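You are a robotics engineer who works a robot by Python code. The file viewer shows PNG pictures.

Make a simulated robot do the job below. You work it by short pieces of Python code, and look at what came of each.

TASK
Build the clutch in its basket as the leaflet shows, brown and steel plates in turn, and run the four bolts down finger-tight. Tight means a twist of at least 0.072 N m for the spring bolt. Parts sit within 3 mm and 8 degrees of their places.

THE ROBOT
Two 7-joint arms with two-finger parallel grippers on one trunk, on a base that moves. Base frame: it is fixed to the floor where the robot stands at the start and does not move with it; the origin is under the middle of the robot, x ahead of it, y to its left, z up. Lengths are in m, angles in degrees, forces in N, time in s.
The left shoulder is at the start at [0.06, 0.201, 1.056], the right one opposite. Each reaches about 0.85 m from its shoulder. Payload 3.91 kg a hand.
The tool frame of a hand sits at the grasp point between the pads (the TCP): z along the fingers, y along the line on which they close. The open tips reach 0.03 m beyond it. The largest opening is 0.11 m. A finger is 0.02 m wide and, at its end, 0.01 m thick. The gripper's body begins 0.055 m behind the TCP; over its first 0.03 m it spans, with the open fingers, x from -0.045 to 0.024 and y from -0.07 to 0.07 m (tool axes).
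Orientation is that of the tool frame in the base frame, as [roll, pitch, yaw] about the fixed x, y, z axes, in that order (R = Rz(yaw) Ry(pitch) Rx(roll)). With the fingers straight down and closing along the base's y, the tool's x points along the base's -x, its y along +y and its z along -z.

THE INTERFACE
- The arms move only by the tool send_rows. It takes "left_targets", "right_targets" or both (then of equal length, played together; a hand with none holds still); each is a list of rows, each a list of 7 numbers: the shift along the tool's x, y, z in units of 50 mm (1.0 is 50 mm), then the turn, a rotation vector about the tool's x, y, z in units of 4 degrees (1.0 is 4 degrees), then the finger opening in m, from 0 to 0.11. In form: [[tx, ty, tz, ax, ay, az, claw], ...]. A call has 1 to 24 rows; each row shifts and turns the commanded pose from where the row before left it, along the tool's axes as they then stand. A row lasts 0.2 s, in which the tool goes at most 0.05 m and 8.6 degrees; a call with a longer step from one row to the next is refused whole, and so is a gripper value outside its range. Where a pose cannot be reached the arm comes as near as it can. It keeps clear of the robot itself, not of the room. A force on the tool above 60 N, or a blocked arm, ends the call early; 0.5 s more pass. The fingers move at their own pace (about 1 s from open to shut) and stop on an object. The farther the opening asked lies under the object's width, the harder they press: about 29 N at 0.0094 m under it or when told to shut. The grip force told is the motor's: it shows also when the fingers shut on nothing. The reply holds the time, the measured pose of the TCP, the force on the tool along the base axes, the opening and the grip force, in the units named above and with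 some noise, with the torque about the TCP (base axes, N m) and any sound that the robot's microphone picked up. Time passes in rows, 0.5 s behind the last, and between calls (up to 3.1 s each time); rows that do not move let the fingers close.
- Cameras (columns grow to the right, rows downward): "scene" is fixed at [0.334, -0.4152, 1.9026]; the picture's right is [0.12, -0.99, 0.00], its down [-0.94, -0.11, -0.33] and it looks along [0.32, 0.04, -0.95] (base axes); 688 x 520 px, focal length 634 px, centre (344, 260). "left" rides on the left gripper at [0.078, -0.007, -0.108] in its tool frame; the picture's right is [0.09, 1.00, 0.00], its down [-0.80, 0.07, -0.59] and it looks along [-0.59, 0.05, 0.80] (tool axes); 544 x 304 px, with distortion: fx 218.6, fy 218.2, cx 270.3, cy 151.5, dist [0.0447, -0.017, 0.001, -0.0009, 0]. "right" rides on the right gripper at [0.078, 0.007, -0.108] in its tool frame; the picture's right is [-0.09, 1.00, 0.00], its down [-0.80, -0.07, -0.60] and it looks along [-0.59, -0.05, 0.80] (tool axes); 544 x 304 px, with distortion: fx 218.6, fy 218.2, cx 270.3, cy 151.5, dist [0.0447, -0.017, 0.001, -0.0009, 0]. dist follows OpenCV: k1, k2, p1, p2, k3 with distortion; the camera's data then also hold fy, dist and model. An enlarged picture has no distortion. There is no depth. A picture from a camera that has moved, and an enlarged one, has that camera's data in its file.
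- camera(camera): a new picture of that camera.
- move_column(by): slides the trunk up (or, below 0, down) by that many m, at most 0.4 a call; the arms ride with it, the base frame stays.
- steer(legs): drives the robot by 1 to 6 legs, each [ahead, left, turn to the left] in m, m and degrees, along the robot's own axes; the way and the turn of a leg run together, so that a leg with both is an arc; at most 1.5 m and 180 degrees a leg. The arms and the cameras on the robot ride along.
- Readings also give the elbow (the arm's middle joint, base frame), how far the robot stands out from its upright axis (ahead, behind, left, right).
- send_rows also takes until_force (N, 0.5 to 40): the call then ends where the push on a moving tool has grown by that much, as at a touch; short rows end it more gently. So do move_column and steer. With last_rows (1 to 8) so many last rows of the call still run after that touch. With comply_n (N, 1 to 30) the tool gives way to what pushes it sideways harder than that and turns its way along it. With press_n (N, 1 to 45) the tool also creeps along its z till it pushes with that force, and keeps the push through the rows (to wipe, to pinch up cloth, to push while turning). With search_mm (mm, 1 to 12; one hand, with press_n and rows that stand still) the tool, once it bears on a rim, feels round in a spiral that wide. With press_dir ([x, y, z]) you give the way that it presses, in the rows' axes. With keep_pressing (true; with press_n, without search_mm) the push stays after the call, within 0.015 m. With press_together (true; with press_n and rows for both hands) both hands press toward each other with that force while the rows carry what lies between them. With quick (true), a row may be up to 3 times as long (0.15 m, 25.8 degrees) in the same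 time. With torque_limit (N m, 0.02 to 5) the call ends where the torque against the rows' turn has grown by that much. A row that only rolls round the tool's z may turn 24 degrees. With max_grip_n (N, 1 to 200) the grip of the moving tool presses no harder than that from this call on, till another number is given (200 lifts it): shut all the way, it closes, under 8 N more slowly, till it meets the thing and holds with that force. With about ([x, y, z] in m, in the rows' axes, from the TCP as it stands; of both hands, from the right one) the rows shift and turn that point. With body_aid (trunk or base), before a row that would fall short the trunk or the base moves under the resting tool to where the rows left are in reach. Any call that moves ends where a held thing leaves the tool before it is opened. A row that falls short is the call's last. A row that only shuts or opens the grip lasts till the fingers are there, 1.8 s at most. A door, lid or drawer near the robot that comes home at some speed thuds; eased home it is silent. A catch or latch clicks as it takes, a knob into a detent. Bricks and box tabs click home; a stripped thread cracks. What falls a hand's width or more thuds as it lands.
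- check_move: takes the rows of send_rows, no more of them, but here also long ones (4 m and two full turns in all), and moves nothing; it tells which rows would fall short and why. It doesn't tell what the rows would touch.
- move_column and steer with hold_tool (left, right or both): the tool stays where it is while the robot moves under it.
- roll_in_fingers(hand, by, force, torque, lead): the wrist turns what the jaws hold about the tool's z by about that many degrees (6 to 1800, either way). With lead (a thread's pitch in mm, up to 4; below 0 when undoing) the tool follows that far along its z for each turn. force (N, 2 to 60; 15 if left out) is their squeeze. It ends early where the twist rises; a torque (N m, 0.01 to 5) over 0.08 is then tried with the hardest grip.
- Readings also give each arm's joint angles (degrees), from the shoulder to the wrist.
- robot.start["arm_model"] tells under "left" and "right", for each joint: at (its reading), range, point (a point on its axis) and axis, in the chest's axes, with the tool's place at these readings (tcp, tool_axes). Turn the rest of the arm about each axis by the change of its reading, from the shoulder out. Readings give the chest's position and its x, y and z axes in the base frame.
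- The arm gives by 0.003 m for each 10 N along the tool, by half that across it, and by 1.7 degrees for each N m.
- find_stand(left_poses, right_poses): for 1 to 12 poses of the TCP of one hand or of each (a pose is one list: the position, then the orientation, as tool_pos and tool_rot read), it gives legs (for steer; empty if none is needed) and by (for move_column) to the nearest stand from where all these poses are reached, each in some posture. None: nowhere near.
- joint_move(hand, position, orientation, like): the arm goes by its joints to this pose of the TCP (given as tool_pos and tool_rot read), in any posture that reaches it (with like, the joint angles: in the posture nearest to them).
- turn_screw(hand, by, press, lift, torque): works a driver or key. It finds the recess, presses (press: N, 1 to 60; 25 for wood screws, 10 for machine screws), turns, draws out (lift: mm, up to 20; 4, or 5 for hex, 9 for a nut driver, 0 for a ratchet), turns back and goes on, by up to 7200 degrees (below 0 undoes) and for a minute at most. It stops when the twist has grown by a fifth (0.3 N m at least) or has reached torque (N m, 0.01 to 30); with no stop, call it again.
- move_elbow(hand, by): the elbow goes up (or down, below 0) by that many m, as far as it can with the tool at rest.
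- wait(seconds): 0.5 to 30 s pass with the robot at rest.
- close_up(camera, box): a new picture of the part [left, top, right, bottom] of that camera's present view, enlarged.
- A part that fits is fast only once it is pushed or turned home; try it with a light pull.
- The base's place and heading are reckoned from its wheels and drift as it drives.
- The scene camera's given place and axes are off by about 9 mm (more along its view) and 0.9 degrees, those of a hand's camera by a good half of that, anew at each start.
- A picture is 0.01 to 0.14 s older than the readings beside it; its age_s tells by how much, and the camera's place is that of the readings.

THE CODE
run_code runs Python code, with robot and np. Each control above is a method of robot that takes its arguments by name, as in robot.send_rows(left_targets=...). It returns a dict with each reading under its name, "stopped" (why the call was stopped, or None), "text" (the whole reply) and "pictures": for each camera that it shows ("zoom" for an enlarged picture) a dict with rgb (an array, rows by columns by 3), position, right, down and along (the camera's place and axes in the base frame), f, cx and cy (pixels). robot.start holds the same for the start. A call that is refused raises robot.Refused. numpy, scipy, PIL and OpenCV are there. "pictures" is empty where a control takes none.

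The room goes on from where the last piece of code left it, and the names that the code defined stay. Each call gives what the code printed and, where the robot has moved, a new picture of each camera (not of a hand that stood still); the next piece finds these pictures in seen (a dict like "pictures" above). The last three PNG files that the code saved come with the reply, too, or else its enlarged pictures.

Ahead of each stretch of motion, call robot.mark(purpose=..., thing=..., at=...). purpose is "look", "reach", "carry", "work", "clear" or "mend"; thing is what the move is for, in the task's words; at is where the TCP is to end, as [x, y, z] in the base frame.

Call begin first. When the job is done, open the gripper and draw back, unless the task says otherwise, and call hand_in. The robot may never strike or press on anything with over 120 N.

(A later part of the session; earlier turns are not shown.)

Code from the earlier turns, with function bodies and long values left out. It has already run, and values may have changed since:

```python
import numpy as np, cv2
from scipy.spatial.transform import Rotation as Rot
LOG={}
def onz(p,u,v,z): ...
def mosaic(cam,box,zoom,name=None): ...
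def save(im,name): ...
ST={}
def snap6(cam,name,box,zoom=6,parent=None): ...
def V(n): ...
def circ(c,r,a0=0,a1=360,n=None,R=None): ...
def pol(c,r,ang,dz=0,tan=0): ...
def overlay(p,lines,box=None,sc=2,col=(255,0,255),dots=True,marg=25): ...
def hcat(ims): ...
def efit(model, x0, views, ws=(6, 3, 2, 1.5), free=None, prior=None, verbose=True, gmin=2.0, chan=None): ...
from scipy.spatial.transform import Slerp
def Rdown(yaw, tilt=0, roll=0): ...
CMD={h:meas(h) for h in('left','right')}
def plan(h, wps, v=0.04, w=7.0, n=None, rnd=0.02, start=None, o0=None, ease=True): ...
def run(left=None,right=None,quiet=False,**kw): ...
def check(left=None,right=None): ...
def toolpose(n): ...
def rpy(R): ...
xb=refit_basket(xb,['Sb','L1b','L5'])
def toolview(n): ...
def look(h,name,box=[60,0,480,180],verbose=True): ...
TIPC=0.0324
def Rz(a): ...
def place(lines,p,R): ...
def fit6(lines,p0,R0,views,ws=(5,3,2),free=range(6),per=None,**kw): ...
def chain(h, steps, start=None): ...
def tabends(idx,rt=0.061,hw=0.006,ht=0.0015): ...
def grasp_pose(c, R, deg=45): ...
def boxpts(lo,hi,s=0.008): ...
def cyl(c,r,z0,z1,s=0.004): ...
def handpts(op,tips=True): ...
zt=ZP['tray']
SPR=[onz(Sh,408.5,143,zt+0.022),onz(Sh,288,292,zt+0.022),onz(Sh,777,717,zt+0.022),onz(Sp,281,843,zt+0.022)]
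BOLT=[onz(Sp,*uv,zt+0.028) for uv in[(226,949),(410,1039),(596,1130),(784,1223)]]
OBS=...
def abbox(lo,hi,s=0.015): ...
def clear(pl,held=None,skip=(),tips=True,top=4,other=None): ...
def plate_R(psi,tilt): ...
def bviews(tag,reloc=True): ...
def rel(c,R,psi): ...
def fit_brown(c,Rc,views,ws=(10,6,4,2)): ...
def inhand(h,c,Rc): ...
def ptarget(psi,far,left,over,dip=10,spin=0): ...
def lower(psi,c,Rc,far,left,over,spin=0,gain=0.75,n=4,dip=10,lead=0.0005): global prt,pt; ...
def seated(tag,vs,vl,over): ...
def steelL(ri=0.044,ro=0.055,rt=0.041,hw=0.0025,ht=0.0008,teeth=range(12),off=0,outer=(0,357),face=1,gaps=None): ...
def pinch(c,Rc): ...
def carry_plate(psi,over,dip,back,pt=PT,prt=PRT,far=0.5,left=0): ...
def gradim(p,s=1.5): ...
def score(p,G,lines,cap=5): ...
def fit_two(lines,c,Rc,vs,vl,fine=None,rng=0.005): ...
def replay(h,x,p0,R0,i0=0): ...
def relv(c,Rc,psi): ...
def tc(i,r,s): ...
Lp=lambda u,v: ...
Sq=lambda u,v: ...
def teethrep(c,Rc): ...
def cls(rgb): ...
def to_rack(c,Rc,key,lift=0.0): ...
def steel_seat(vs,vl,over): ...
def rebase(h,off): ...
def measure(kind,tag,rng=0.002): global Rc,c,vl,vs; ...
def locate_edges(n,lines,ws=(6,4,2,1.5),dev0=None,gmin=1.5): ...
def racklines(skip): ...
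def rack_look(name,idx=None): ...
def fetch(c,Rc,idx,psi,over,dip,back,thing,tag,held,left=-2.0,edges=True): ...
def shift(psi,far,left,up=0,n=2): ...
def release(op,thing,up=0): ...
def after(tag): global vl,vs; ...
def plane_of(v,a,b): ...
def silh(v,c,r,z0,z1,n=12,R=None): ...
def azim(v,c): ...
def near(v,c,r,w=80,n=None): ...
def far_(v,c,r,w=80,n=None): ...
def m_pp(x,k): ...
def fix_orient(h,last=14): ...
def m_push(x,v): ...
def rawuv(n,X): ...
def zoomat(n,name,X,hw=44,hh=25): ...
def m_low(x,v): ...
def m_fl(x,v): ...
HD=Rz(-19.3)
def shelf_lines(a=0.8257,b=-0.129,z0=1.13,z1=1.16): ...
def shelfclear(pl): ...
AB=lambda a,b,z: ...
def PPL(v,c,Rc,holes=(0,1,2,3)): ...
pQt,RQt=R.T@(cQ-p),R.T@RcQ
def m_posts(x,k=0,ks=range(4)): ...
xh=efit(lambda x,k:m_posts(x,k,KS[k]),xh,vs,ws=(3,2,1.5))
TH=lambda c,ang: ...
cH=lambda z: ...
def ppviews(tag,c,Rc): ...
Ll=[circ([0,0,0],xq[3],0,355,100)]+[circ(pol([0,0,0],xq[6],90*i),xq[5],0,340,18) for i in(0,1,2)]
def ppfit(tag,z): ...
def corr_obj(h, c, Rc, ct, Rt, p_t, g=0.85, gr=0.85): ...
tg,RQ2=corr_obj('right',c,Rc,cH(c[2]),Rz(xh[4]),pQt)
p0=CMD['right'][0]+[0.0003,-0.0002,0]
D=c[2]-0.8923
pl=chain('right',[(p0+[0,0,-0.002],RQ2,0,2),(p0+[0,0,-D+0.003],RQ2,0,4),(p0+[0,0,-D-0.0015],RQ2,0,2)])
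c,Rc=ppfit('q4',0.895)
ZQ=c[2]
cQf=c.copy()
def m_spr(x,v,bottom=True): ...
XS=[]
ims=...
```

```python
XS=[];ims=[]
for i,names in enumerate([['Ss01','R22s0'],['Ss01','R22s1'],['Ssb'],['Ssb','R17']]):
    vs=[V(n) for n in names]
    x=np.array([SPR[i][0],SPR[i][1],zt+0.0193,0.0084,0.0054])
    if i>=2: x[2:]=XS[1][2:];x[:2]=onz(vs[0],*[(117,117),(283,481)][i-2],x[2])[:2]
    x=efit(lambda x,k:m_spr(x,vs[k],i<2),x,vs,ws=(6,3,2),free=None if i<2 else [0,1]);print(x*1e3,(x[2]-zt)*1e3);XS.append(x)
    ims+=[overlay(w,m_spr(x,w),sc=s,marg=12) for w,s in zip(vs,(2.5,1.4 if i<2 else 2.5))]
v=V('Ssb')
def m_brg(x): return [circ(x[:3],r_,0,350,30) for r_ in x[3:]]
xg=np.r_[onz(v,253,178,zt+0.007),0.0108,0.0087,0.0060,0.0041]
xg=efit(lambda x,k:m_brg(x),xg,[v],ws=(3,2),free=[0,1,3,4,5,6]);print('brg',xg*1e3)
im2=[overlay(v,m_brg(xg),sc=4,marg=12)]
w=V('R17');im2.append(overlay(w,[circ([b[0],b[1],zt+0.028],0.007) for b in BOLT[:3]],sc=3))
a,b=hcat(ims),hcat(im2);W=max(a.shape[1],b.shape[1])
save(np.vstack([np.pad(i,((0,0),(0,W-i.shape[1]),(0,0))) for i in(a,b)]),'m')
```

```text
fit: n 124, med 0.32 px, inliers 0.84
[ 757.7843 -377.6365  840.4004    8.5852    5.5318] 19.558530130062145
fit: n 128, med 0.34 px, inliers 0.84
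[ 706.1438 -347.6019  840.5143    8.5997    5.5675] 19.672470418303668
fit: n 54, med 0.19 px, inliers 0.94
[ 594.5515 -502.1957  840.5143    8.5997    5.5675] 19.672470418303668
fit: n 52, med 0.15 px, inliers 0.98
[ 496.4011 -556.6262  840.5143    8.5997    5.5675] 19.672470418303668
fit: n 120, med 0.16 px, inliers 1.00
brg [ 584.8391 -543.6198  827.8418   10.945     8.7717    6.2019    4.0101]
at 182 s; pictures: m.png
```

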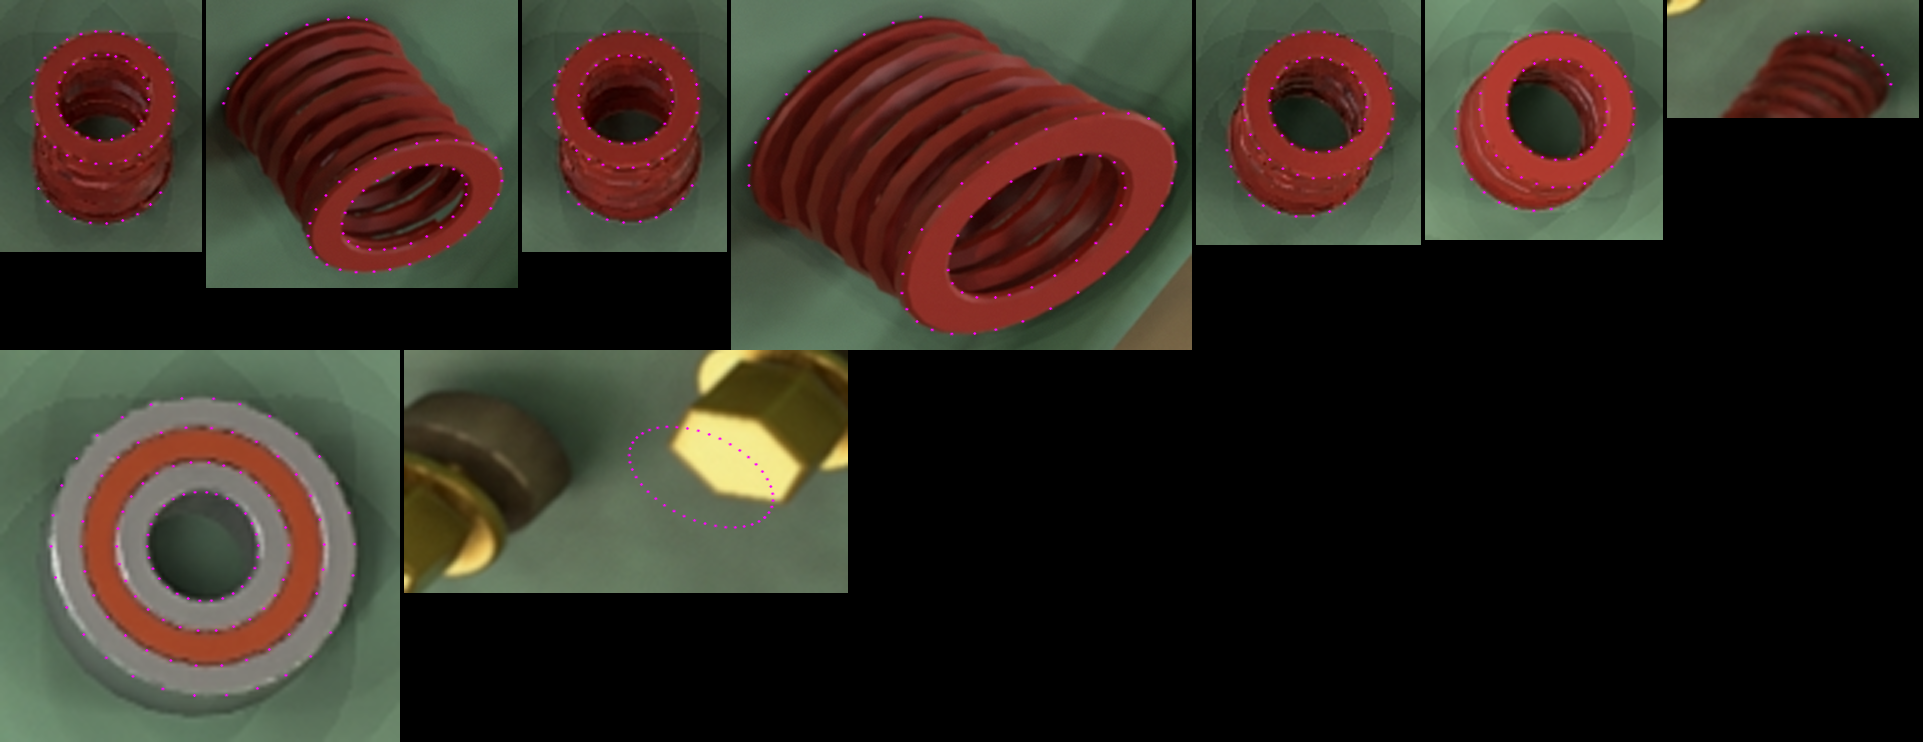

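```python
p,R=toolpose('RPq4');print(p-CMD['right'][0])
# keep the pressed-in offset out of the commanded pose: rise from the true pose
rebase('right',(p-CMD['right'][0])*[1,1,0]+[0,0,0]);pc=CMD['right'][0]
OBS['pp2']=np.vstack([circ([xh[0],xh[1],ZQ],r_,0,360,int(r_*2000)) for r_ in np.arange(0.016,0.056,0.004)]+[circ([xh[0],xh[1],ZQ+h_],0.01445,0,360,40) for h_ in(0.004,0.008,0.0118)])
for i in range(4): OBS['spr%d'%i]=np.vstack([circ([XS[i][0],XS[i][1],z],0.0086,0,360,24) for z in np.linspace(zt,XS[i][2],7)])
YB=xh[4]+135;RB=Rdown(YB)
gG=np.array([xg[0],xg[1],zt+0.0036+TIPC]);hg=gG+[0,0,0.012]
pl=[(pc+[0,0,0.001],RQ2,0.034)]*2
pl+=plan('right',[(pc+[0,0,0.036],RQ2,0.034),(pc+[-0.025,-0.06,0.040],Rdown(YB,-5),0.034),(hg+[0.012,0.035,0.028],RB,0.032),(hg+[0,0,0.012],RB,0.032),(hg,RB,0.032)],v=0.04,rnd=0.008,o0=0.034,start=pl[-1][:2])
shelfclear(pl);clear(pl[3:]+[(gG,RB,0.032)],other='left',top=8);check(right=pl+[(gG,RB,0.032)]);print([np.round(q[0],3) for q in pl])
```

```text
[-0.0001  0.0007  0.0021]
shelf clearance mm [200. 200. 200. 200. 200. 200. 200.  55.  56.  57.  58.  59.  60.  61.  64.  69.  73.]
clearance: [(('hand', 'bench'), 3, 14), (('hand', 'brg'), 5, 14), (('hand', 'spr2'), 6, 13), (('hand', 'posts'), 17, 0), (('hand', 'push'), 20, 0), (('hand', 'pp2'), 25, 0), (('hand', 'rack0'), 25, 14), (('hand', 'basket'), 37, 0)]
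right 18 rows: every row is in reach
[array([ 0.733, -0.131,  0.926]), array([ 0.733, -0.131,  0.926]), array([ 0.733, -0.131,  0.94 ]), array([ 0.73 , -0.14 ,  0.961]), array([ 0.715, -0.175,  0.964]), array([ 0.702, -0.209,  0.961]), array([ 0.69 , -0.244,  0.954]), array([ 0.677, -0.279,  0.946]), array([ 0.665, -0.314,  0.939]), array([ 0.653, -0.348,  0.931]), array([ 0.641, -0.383,  0.924]), array([ 0.629, -0.418,  0.916]), array([ 0.616, -0.453,  0.909]), array([ 0.604, -0.487,  0.901]), array([ 0.592, -0.521,  0.891]), array([ 0.585, -0.543,  0.878]), array([ 0.585, -0.544,  0.869])]
at 182 s; pictures: scene
```

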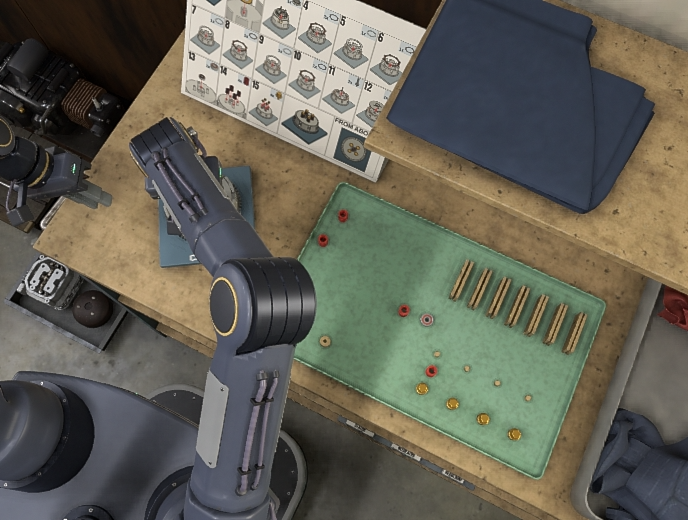

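```python
up=pc+[0,0,0.032]
robot.mark(purpose='clear',thing='pressure plate',at=[float(x) for x in up])
r=run(right=[(pc+[0,0,0.001],RQ2,0.034)]*2+plan('right',[(up,RQ2,0.034)],n=3,o0=0.034,start=(pc+[0,0,0.001],RQ2)),quiet=True)
robot.mark(purpose='reach',thing='bearing',at=[float(x) for x in gG])
pl=plan('right',[(up+[-0.025,-0.06,0.006],Rdown(YB,-5),0.034),(hg+[0.012,0.035,0.036],RB,0.031),(hg+[0,0,0.02],RB,0.031),(hg,RB,0.031)],v=0.04,rnd=0.008)
r=run(right=pl)
p,R=look('right','R24');print('true-cmd',(p-CMD['right'][0])*1e3,np.degrees(Rot.from_matrix(R@CMD['right'][1].T).as_rotvec()))
v=zoomat('R24','R24g',xg[:3],44,30)
xg2=efit(lambda x,k:m_brg(x)[1:]+[near(v,[x[0],x[1],zt],0.0108,60,10)]*(k==0),xg,[v,V('Ssb')],ws=(6,3,2),free=[0,1,2]);print(xg2*1e3,(xg2[2]-zt)*1e3)
look('left','LP25',box=[0,0,480,150]);vl=zoomat('LP25','L25',circ([xb[0],xb[1],0.9],0.05),10,10)
save(hcat([overlay(v,m_brg(xg2),sc=3),overlay(vl,place(Ll,cQf,Rz(58)),sc=1)]),'m')
```

```text
t 187.3 stopped: None {"right joints allow a turn about the tool's z of": [260.0, -170.0]}
  right pos [0.5865, -0.5442, 0.8699] rot [179.9, 0.3, -167.2] F [-0.6, -0.8, 0.5] T [-0.02, 0.05, 0.0] open 0.0314 grip 0.1 
    q [26.1, 40.7, 18.1, 90.3, -40.1, 52.9, -19.3] elbow [0.336, -0.5173, 1.2627] err [ 1.7 -0.6  1.1] chest z 1.0558
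R24 n 126 dev [-1.37 -1.45 -1.03 -0.19 -0.5   2.97] sd [0.07 0.07 0.04 0.57 0.9  0.29] tool [ 586.79 -545.26  869.38] [ 179.95    0.25 -167.03]
true-cmd [ 1.9475 -1.6392  0.5362] [ 0.1097 -0.2332  0.1753]
fit: n 188, med 0.30 px, inliers 0.86
[ 584.5975 -543.4769  828.6273   10.945     8.7717    6.2019    4.0101] 7.785455219906368
LP25 n 160 dev [-1.54  1.09 -0.78  0.25 -1.74 -0.15] sd [0.09 0.03 0.07 0.19 0.69 0.09] tool [710.39  46.8  913.63] [-155.02   -0.16 -175.02]
at 187 s; pictures: scene, right, m.png
```

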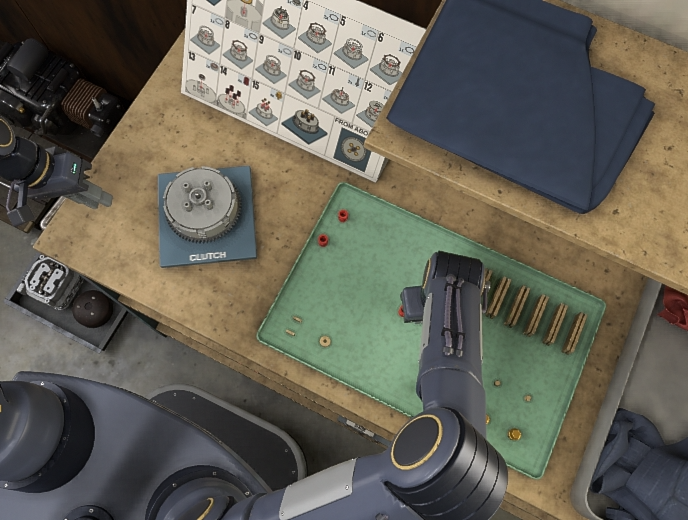

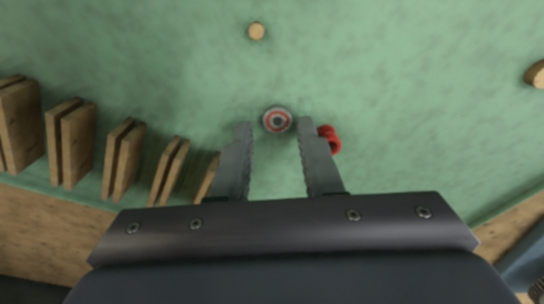

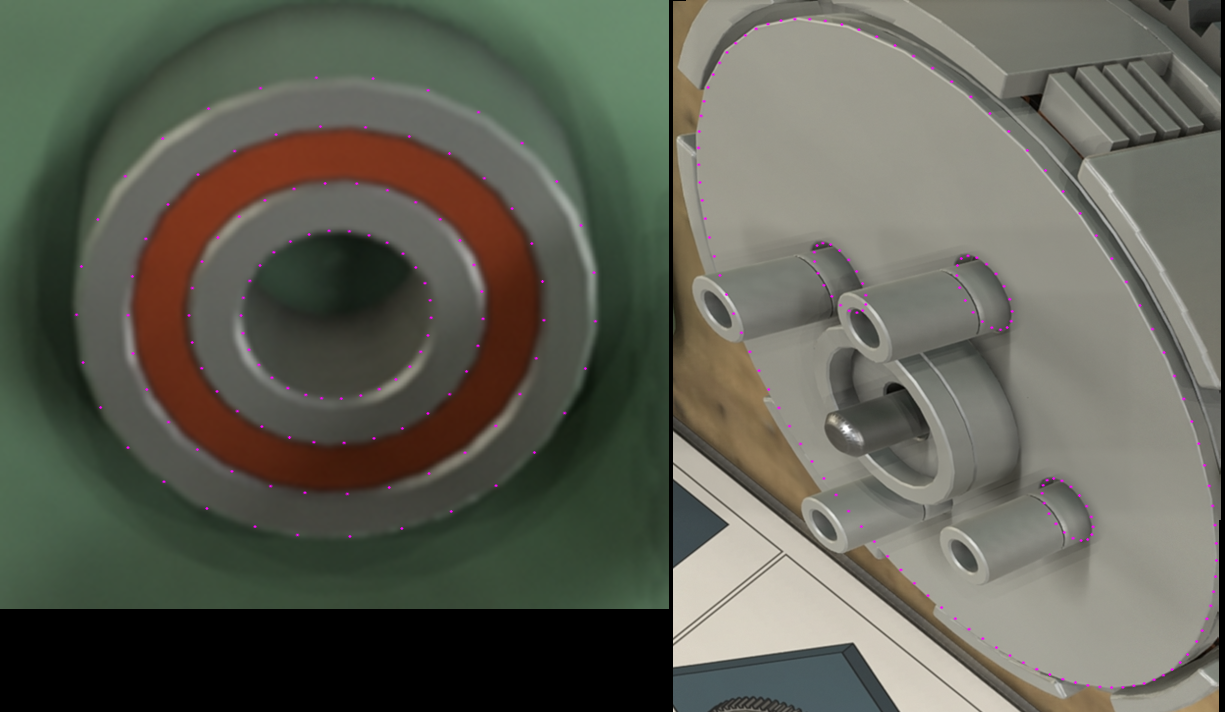

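```python
mosaic('scene',[160,160,245,240],6,'Spp');vs=[V('Spp'),vl]
def m_rec(x,k): 
    L=[circ(x[:3],x[3],0,350,36)] if k==0 else [near(vs[k],x[:3],x[3],60,14)]
    return L+([circ(x[:3],x[4],0,350,36)] if k==0 else [near(vs[k],x[:3],x[4],50,14)])
xr=efit(m_rec,[xh[0],xh[1],ZQ+0.0118,0.0113,0.0143],vs,ws=(3,2));print('recess',(xr[:3]-cH(ZQ))*1e3,xr[3:]*1e3)
def m_stem(x,k): return silh(vs[k],[x[0],x[1],0],0.00355,0.906,0.909,8)+([far_(vs[0],[x[0],x[1],0.9095],0.0035,70,10)] if k==0 else [])
xs_=efit(m_stem,[xh[0],xh[1]],vs,ws=(3,2));print('stem',(xs_-xh[:2])*1e3)
im=hcat([overlay(vs[k],m_rec(xr,k)+m_stem(xs_,k),sc=4) for k in(0,1)])
gG=np.array([xg2[0],xg2[1],zt+0.0044+TIPC]);rebase('right',(p-CMD['right'][0])*[0.9,0.9,1])
pl=plan('right',[(gG,RB,0.029)],n=3);pl+=[(gG,RB,0.0)]*4
r=run(right=pl,max_grip_n=25)
p,R=look('right','R25');print('true-cmd',(p-CMD['right'][0])*1e3,'tips over tray',(p[2]-TIPC-zt)*1e3)
v=zoomat('R25','R25g',xg[:3],44,30)
def BL(v,c): 
    a=azim(v,c);return [circ([0,0,0],r_,0,350,30) for r_ in xg[4:]]+[circ([0,0,0],0.0109,a-45,a+45,10),circ([0,0,-0.0078],0.0109,a-45,a+45,10)]
cG,RG=fit6(BL(v,xg2[:3]),xg2[:3],np.eye(3),[v],ws=(6,3,2),free=[0,1]);print((cG-xg2[:3])*1e3)
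pGt=R.T@(cG-p);print(pGt*1e3)
save(hcat([im,overlay(v,place(BL(v,cG),cG,RG),sc=2,marg=60)]),'m')
```

```text
fit: n 97, med 0.20 px, inliers 0.88
recess [-0.006  -0.2207 12.2062] [11.3008 14.4084]
fit: n 34, med 0.25 px, inliers 0.82
stem [-0.0272  0.2755]
t 189.5 stopped: None {'left_mean force': [-0.2, 0.06, 0.04], 'right_mean force': [-0.26, 0.15, -0.33], "right joints allow a turn about the tool's z of": [260.0, -170.0]}
  right pos [0.5841, -0.543, 0.8595] rot [179.7, 0.1, -166.9] F [-0.2, -0.6, 0.5] T [0.01, 0.03, -0.01] open 0.0206 grip 22.4 
    q [26.2, 41.6, 17.5, 90.9, -40.6, 51.6, -18.9] elbow [0.3407, -0.5192, 1.2595] err [-0.5  0.5  1.9] chest z 1.0558
R25 n 118 dev [-1.48 -0.71 -0.03 -1.27 -0.48  2.57] sd [0.07 0.06 0.04 0.58 0.94 0.3 ] tool [ 583.92 -543.88  859.02] [ 179.75    0.   -166.98]
true-cmd [-0.6802 -0.4058  1.3778] tips over tray 5.777806105695782
fit: n 104, med 0.52 px, inliers 0.73
[-0.2552 -0.3337  0.    ]
[-0.43   -0.1605 30.3919]
at 190 s; pictures: scene, right, m.png
```

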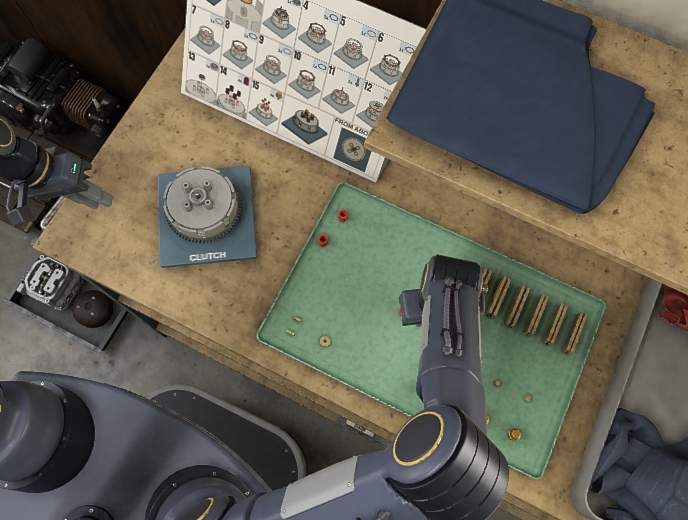

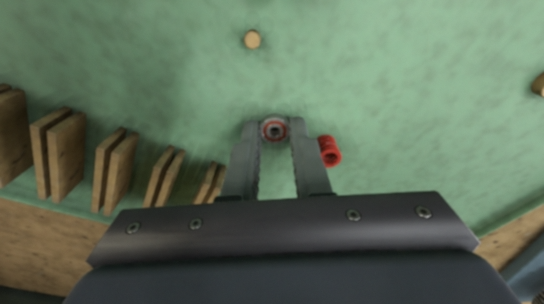

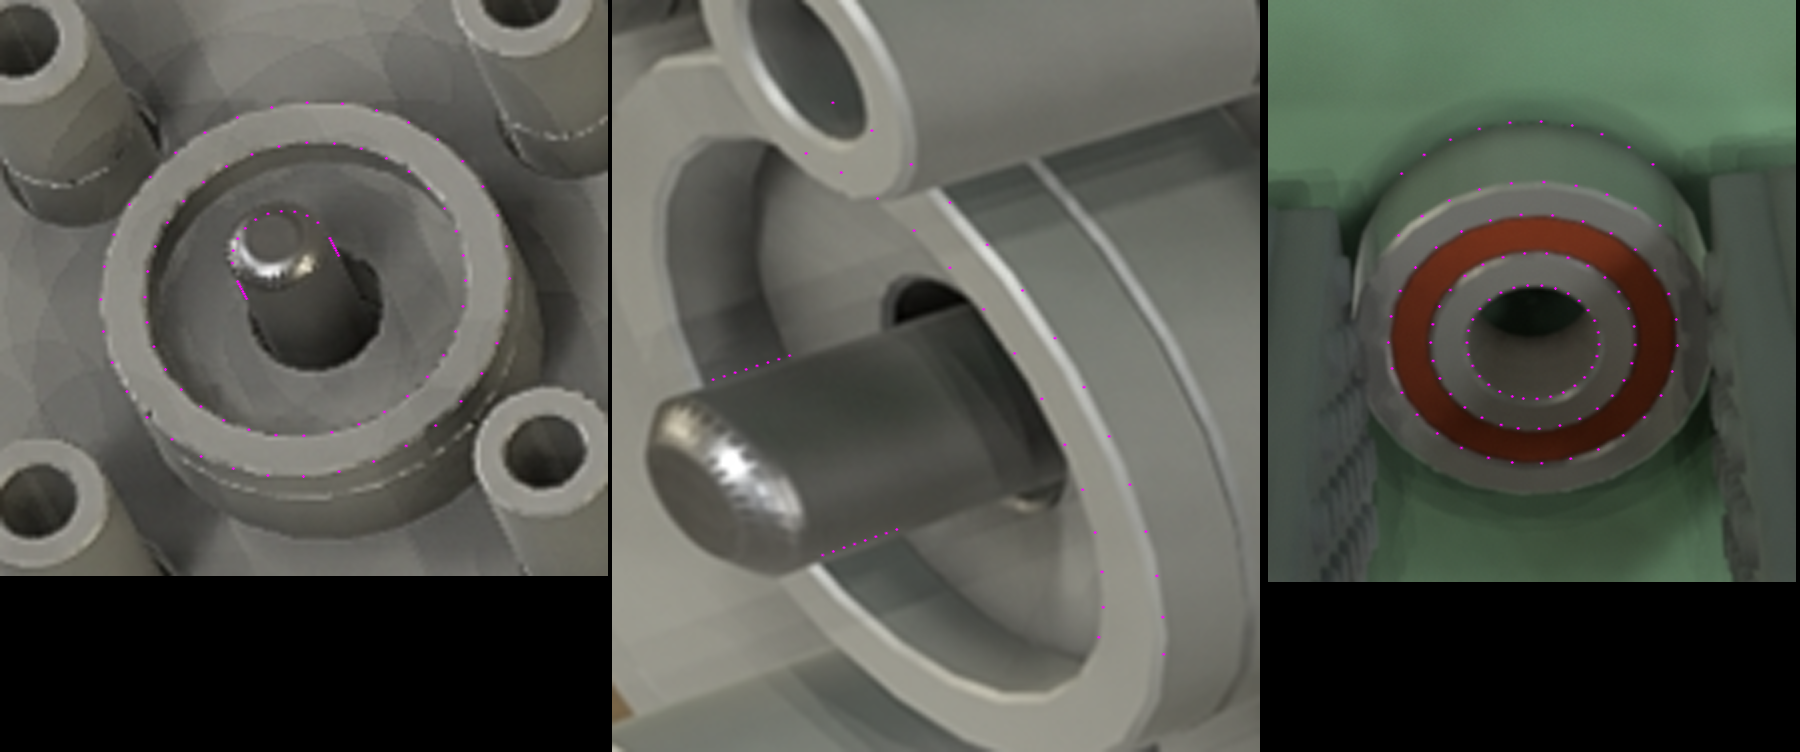

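```python
rebase('right',p-CMD['right'][0]);pc=CMD['right'][0]
hovG=np.array([xh[0],xh[1],0.9115+0.0078+0.002])-RB@pGt
robot.mark(purpose='carry',thing='bearing',at=[float(x) for x in hovG])
r=run(right=plan('right',[(pc+[0,0,0.008],RB,0)],n=2,ease=False))
snap6('right','R26g',LOG['R25g']['tiles'] and [232,100,320,160])
tv=toolview('R26g');c2,R2=fit6(BL(V('R25g'),cG),pGt,R.T,[tv],ws=(6,3,2),free=[0,1,2]);print((c2-pGt)*1e3)
save(hcat([overlay(toolview('R25g'),place(BL(V('R25g'),cG),pGt,R.T),sc=2,marg=60),overlay(tv,place(BL(V('R25g'),cG),pGt,R.T),sc=2,marg=60)]),'m')
```

```text
t 190.2 stopped: None {"right joints allow a turn about the tool's z of": [260.0, -170.0]}
  right pos [0.5854, -0.5441, 0.8667] rot [179.8, 0.0, -166.9] F [0.5, -0.8, -0.1] T [-0.03, 0.01, -0.04] open 0.0206 grip 22.9 
    q [26.1, 40.8, 17.8, 90.7, -40.2, 52.5, -19.2] elbow [0.3383, -0.5174, 1.2634] err [ 1.5 -0.2 -0.3] chest z 1.0558
fit: n 105, med 0.46 px, inliers 0.75
[-0.3531 -0.0051  0.5174]
at 190 s; pictures: scene, right, m.png
```

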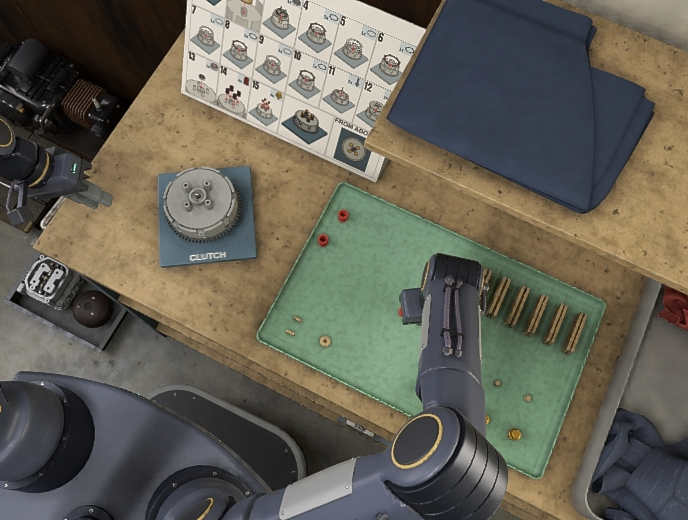

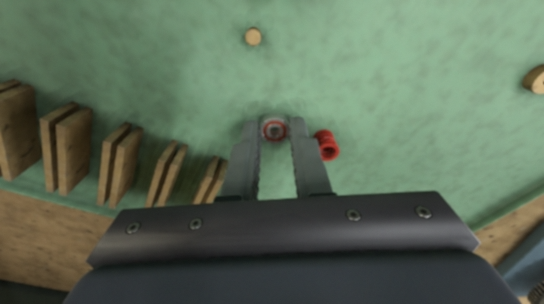

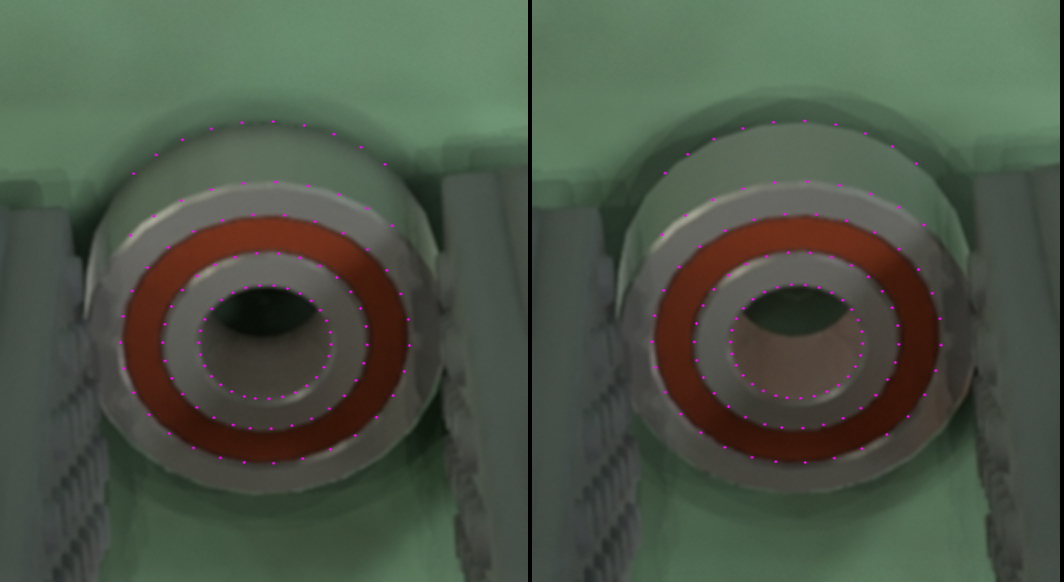

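```python
OBS.pop('brg',None);pc=CMD['right'][0];hovG=np.array([xh[0],xh[1],0.9115+0.0078+0.004])-RB@pGt
pl=plan('right',[(pc+[0,0,0.026],RB,0),(pc+[0.05,0.14,0.07],RB,0),(hovG+[-0.015,-0.045,0.010],RB,0),(hovG+[0,0,0.008],RB,0),(hovG,RB,0)],v=0.037,rnd=0.008)
held=pGt+circ([0,0,0.0078],0.011,0,360,20)
clear([(a,b,0.021) for a,b,_ in pl],held,other='left',top=6);shelfclear(pl)
r=run(right=pl)
def gviews(tag,z):
    p,R=look('right','RP'+tag,verbose=False);look('left','LP'+tag,box=[0,0,480,150],verbose=False)
    vr=zoomat('RP'+tag,'R'+tag,[cH(z),cH(0.9)],44,28);vl=zoomat('LP'+tag,'L'+tag,[cH(z),cH(0.9)],44,28)
    c=p+R@pGt;print('by tool',(c-cH(0.9115+0.0078))*1e3,rpy(R),'F',ST['right_force'])
    L=[circ(c,r_,0,350,30) for r_ in xg[3:]]+[circ(c-[0,0,0.0078],0.0109,0,350,30)]
    save(hcat([overlay(w,L+[circ(xr[:3],xr[4],0,350,40)],sc=2.6,marg=40) for w in(vr,vl)]),'m');return c,vr,vl
c,vr,vl=gviews('g1',0.923)
```

```text
clearance: [(('held', 'push'), 9, 15), (('held', 'posts'), 10, 15), (('hand', 'posts'), 11, 15), (('held', 'pp2'), 12, 15), (('hand', 'spr2'), 13, 0), (('hand', 'push'), 13, 15)]
shelf clearance mm [ 69.  61.  57.  54.  50.  46.  44.  42.  41.  39. 200. 200. 200. 200. 200. 200.]
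t 194.5 stopped: None {"right joints allow a turn about the tool's z of": [190.0, -200.0]}
  right pos [0.736, -0.1279, 0.9554] rot [179.8, 0.0, -166.9] F [-0.4, 0.7, 0.1] T [-0.05, 0.01, -0.03] open 0.0206 grip 22.7 
    q [-25.5, 63.6, 23.3, 61.9, -37.7, 74.6, 22.7] elbow [0.4912, -0.307, 1.2417] err [-0.   2.4  1.7] chest z 1.0571
by tool [-1.1919  2.3344  4.2948] [ 179.7923    0.0199 -166.9462] F [-0.4, 0.7, 0.1]
at 195 s; pictures: scene, right, m.png
```

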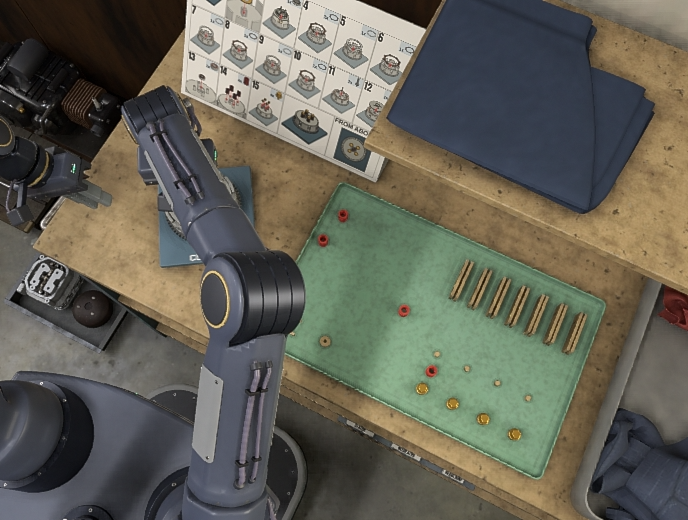

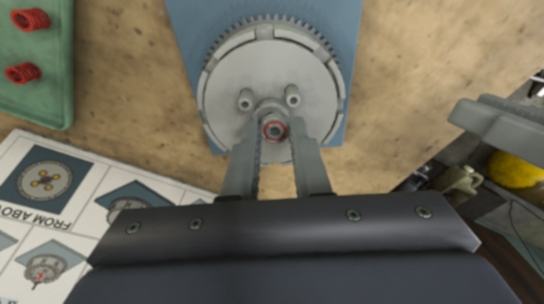

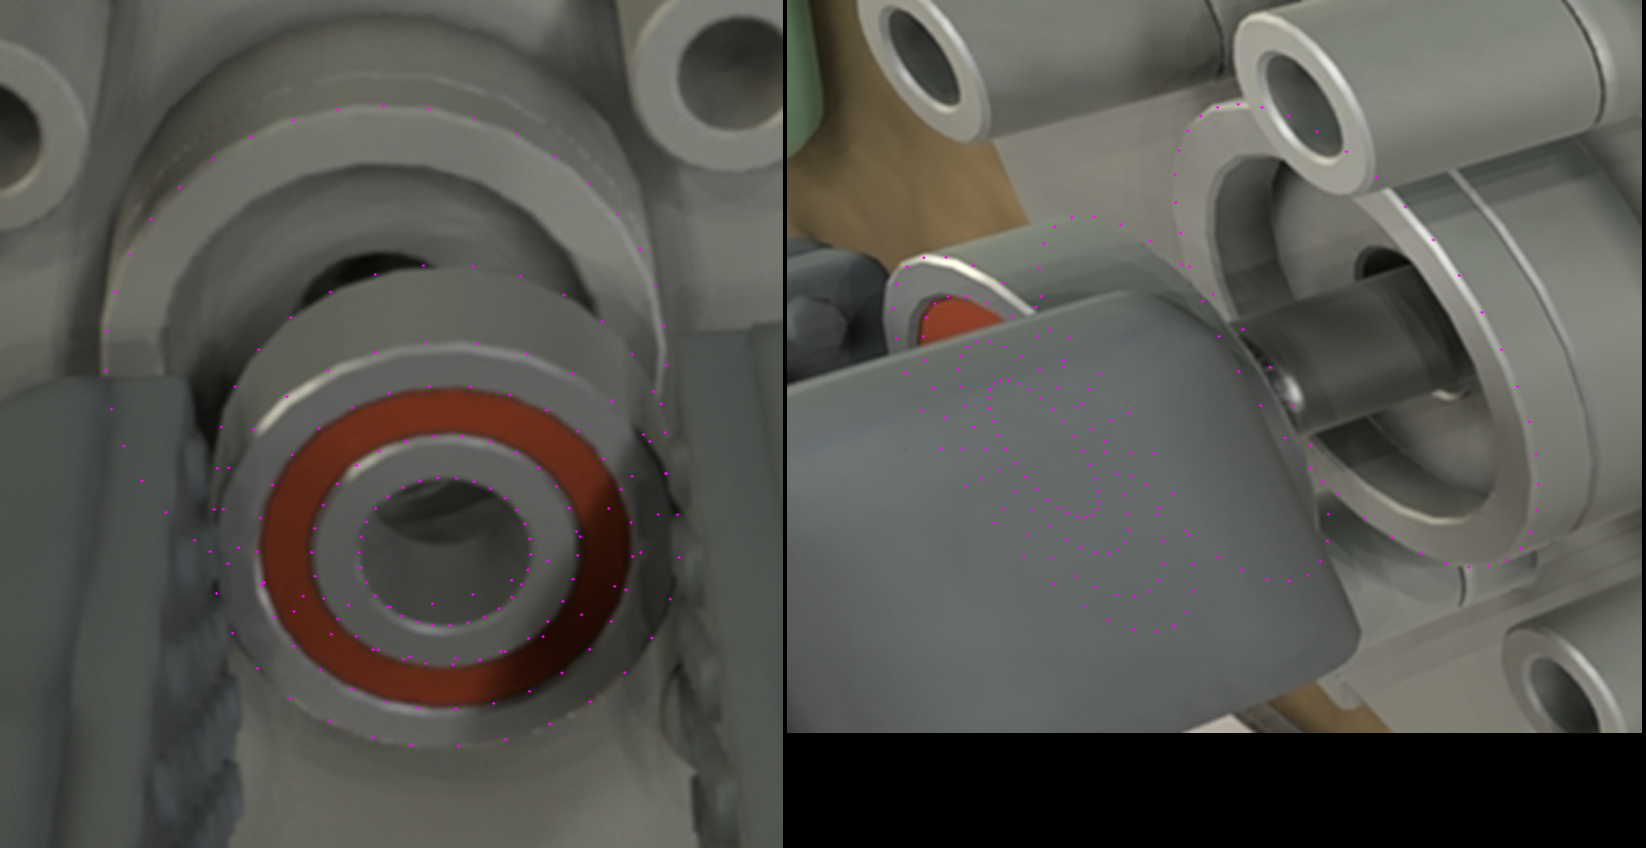

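```python
tgt=np.array([xh[0],xh[1],0.9115+0.0078+0.0003])
tg=CMD['right'][0]+(tgt-c)*[0.85,0.85,0.9]
r=run(right=plan('right',[(tg,RB,0)],n=2,ease=False)+[(tg,RB,0)],quiet=True)
c,vr,vl=gviews('g2',0.92)
```

```text
by tool [-0.1957  0.0243  0.8444] [ 179.789     0.0138 -166.968 ] F [0.7, -0.6, -0.1]
at 195 s; pictures: scene, right, m.png
```

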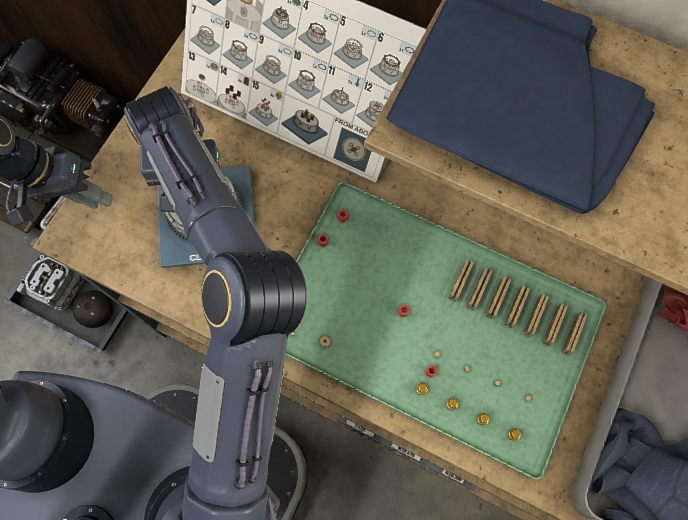

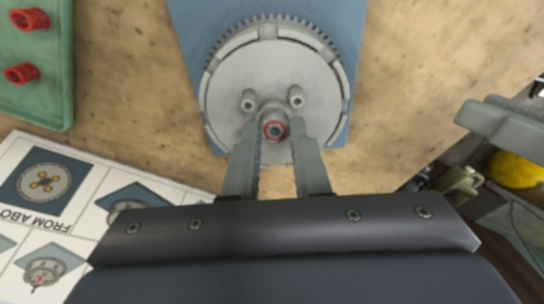

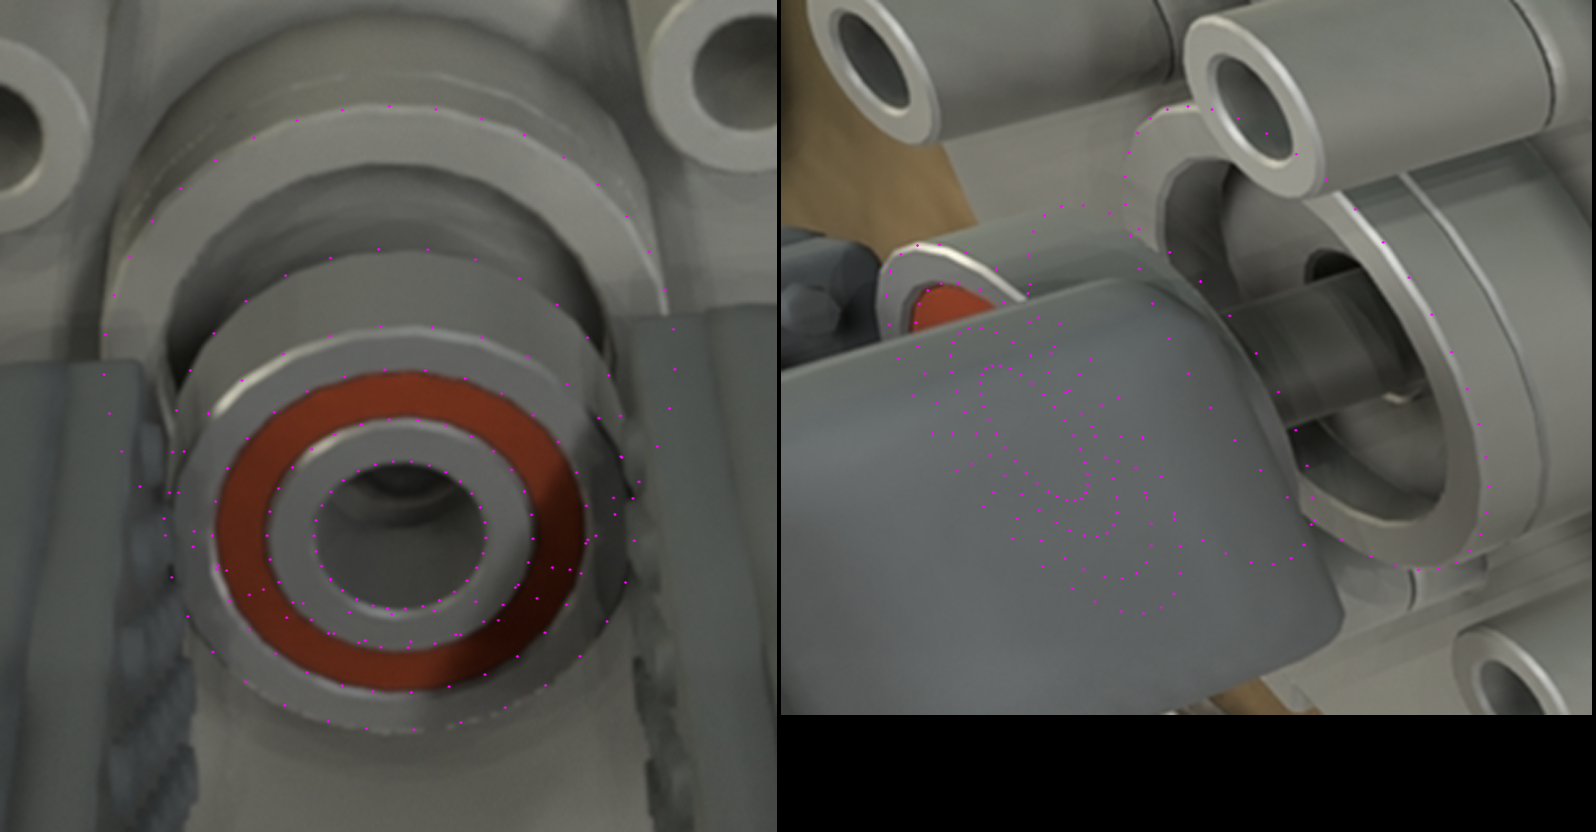

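```python
p0=CMD['right'][0]+[0.00015,-0.0002,0]
pl=chain('right',[(p0+[0,0,-0.002],RB,0,1),(p0+[0,0,-0.007],RB,0,2),(p0+[0,0,-0.0095],RB,0,2),(p0+[0,0,-0.0135],RB,0,2)])
robot.mark(purpose='carry',thing='bearing',at=[float(x) for x in p0+[0,0,-0.0123]])
r=run(right=pl,until_force=3)
c,vr,vl=gviews('g3',0.91);print('bottom over recess floor',(c[2]-0.0078-(xr[2]-0.0038))*1e3)
```

```text
t 197.3 stopped: stopped in row 7 (right hand): the force on the tool changed by as much as was asked; the commanded pose now lies on the row's line, as far along as the tool got {"right joints allow a turn about the tool's z of": [190.0, -200.0], 'stopped in row 7 (right hand)': "the force on the tool changed by as much as was asked; the commanded pose now lies on the row's line, as far along as the tool got"}
  right pos [0.7374, -0.1316, 0.9383] rot [179.8, 0.0, -166.9] F [-0.5, 0.0, 0.7] T [0.01, 0.0, -0.01] open 0.0206 grip 23.2 
    q [-24.9, 64.6, 22.7, 62.7, -38.0, 72.7, 22.7] elbow [0.4934, -0.3075, 1.2352] err [0. 0. 0.] chest z 1.0571
by tool [  0.2921  -0.0616 -11.7445] [ 179.8247    0.014  -166.9391] F [-0.5, 0.0, 0.7]
bottom over recess floor -0.4214924691450239
at 197 s; pictures: scene, right, m.png
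```

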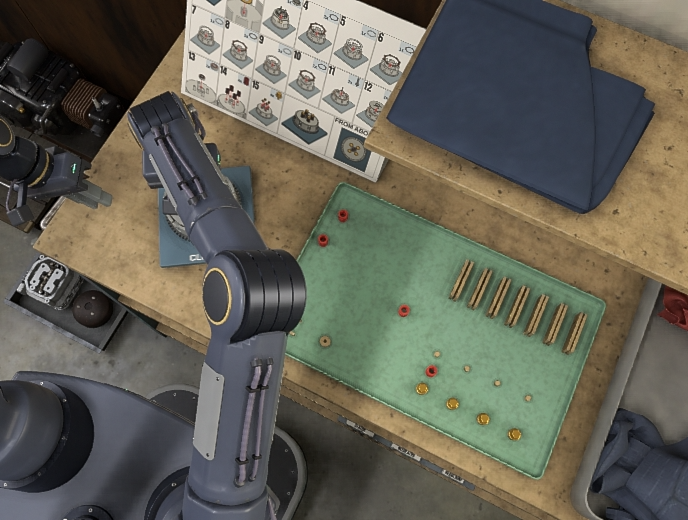

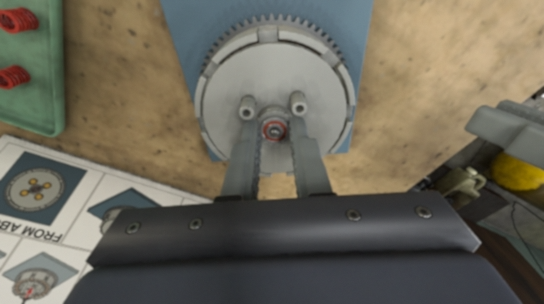

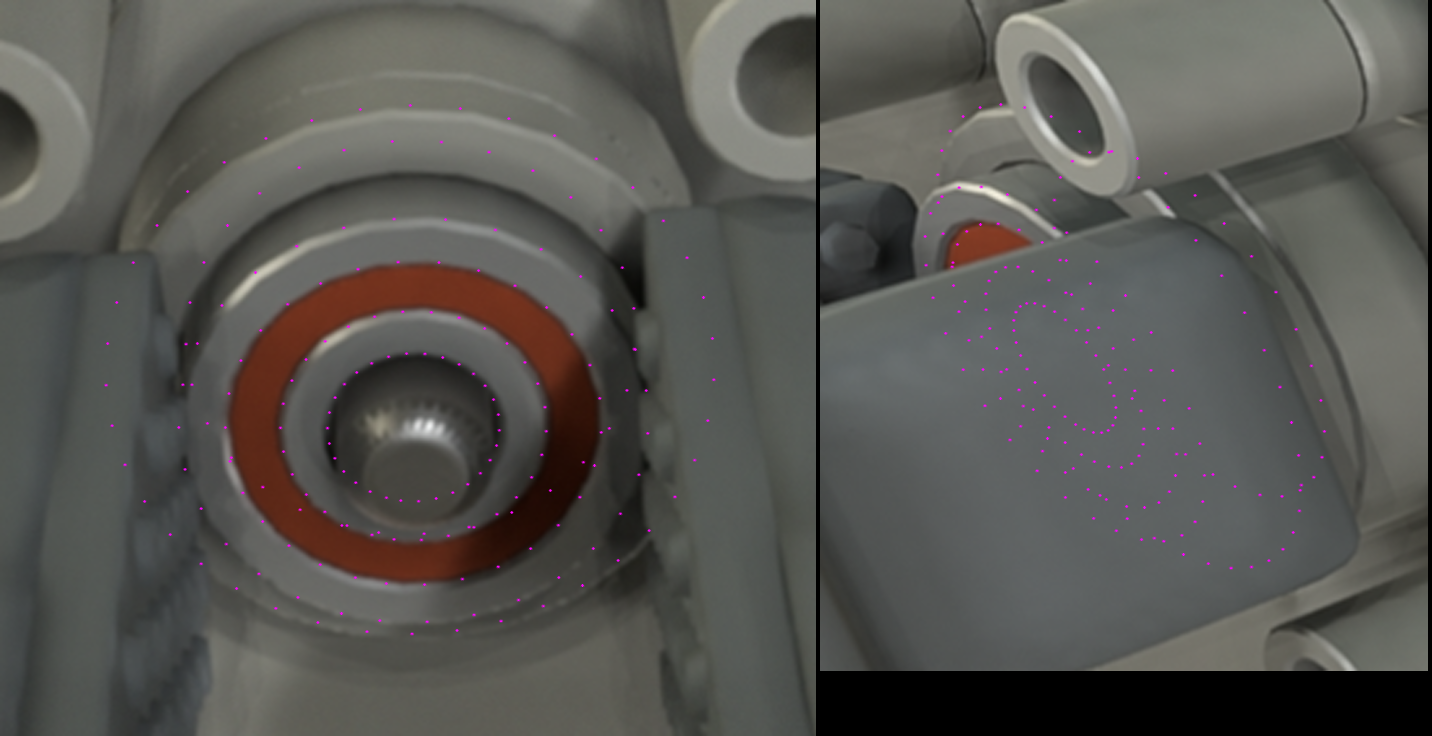

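```python
OBS['brg2']=np.vstack([circ([xh[0],xh[1],0.9076],r_,0,360,24) for r_ in(0.006,0.011)])
POST=[pol([xh[0],xh[1],0.911],xh[3],xh[4]+90*k) for k in range(4)];HS=0.0196
YA=xh[4]+90;YC=xh[4]+180
SJ=[dict(i=0,k=1,Rp=Rdown(YA,-10),Rq=Rdown(YA,-10)),dict(i=1,k=3,Rp=Rdown(YA),Rq=Rdown(YA)),dict(i=2,k=0,Rp=Rdown(YC-25),Rq=Rdown(YC)),dict(i=3,k=2,Rp=Rdown(YB),Rq=Rdown(YC))]
for J in SJ:
    s=XS[J['i']];J['g']=np.array([s[0],s[1],s[2]-0.0075])-TIPC*J['Rp'][:,2];J['h']=J['g']+[0,0,0.013]
    J['q']=POST[J['k']]*[1,1,0]+[0,0,ZQ+HS-0.0075]-TIPC*J['Rq'][:,2]
    print(J['i'],np.round(J['g'],4),np.round(J['q'],4));clear([(J['g'],J['Rp'],0.027)],skip=['spr%d'%J['i'],'bench'],other='left');clear([(J['q'],J['Rq'],0.023)],other='left',top=6)
    shelfclear([(J['h']+[0,0,0.015],J['Rp'],0),(J['g'],J['Rp'],0)])
p,R=toolpose('RPg3');CMD['right']=(p,RB)
def reach_path(J,up):
    R0=CMD['right'][1];Rm=Slerp([0,1],Rot.from_matrix([R0,J['Rp']]));d=J['h']-up;d[2]=0;u=d/np.linalg.norm(d)
    return plan('right',[(up+0.05*u+[0,0,0.004],Rm(0.25).as_matrix(),None),(J['h']-0.035*u+[0,0,0.03]-0.012*HD[:,0],J['Rp'],0.027),(J['h']+[0,0,0.012],J['Rp'],0.027),(J['h'],J['Rp'],0.027)],v=0.04,w=8,rnd=0.008,start=(up,R0))
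up=p+[0,0,0.02];pl=reach_path(SJ[0],up);shelfclear(pl);clear(pl,other='left',top=6);check(right=[(up,RB,0.027)]+pl+[(SJ[0]['g'],SJ[0]['Rp'],0.027)])
```

```text
0 [ 0.753  -0.3746  0.8648] [ 0.7105 -0.114   0.9358]
clearance: [(('hand', 'shelf'), 4, 0), (('hand', 'spr1'), 38, 0), (('hand', 'leaflet'), 46, 0)]
clearance: [(('hand', 'pp2'), 5, 0), (('hand', 'posts'), 6, 0), (('hand', 'brg2'), 8, 0), (('hand', 'basket'), 12, 0), (('hand', 'push'), 15, 0), (('hand', 'other'), 42, 0)]
shelf clearance mm [ 8. 20.]
1 [ 0.7061 -0.3476  0.8654] [ 0.7577 -0.1437  0.9363]
clearance: [(('hand', 'shelf'), 5, 0), (('hand', 'spr0'), 42, 0)]
clearance: [(('hand', 'pp2'), 4, 0), (('hand', 'posts'), 7, 0), (('hand', 'brg2'), 8, 0), (('hand', 'basket'), 13, 0), (('hand', 'push'), 15, 0)]
shelf clearance mm [23. 35.]
2 [ 0.5946 -0.5022  0.8654] [ 0.7499 -0.1091  0.9363]
clearance: [(('hand', 'shelf'), 43, 0), (('hand', 'rack0'), 55, 0)]
clearance: [(('hand', 'pp2'), 4, 0), (('hand', 'posts'), 7, 0), (('hand', 'brg2'), 8, 0), (('hand', 'basket'), 13, 0), (('hand', 'push'), 15, 0), (('hand', 'other'), 40, 0)]
shelf clearance mm [67. 79.]
3 [ 0.4964 -0.5566  0.8654] [ 0.7231 -0.1515  0.9363]
clearance: [(('hand', 'bolt0'), 7, 0), (('hand', 'bolt1'), 35, 0)]
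clearance: [(('hand', 'pp2'), 4, 0), (('hand', 'posts'), 7, 0), (('hand', 'brg2'), 8, 0), (('hand', 'basket'), 13, 0), (('hand', 'push'), 15, 0)]
shelf clearance mm [132. 144.]
shelf clearance mm [200. 200. 200. 200. 200. 200.  25.  17.  11.  14.]
clearance: [(('hand', 'shelf'), 3, 8), (('hand', 'spr0'), 7, 9), (('hand', 'posts'), 15, 0), (('hand', 'push'), 16, 0), (('hand', 'brg2'), 19, 0), (('hand', 'pp2'), 23, 0)]
right 12 rows: every row is in reach
at 197 s; pictures: scene
```

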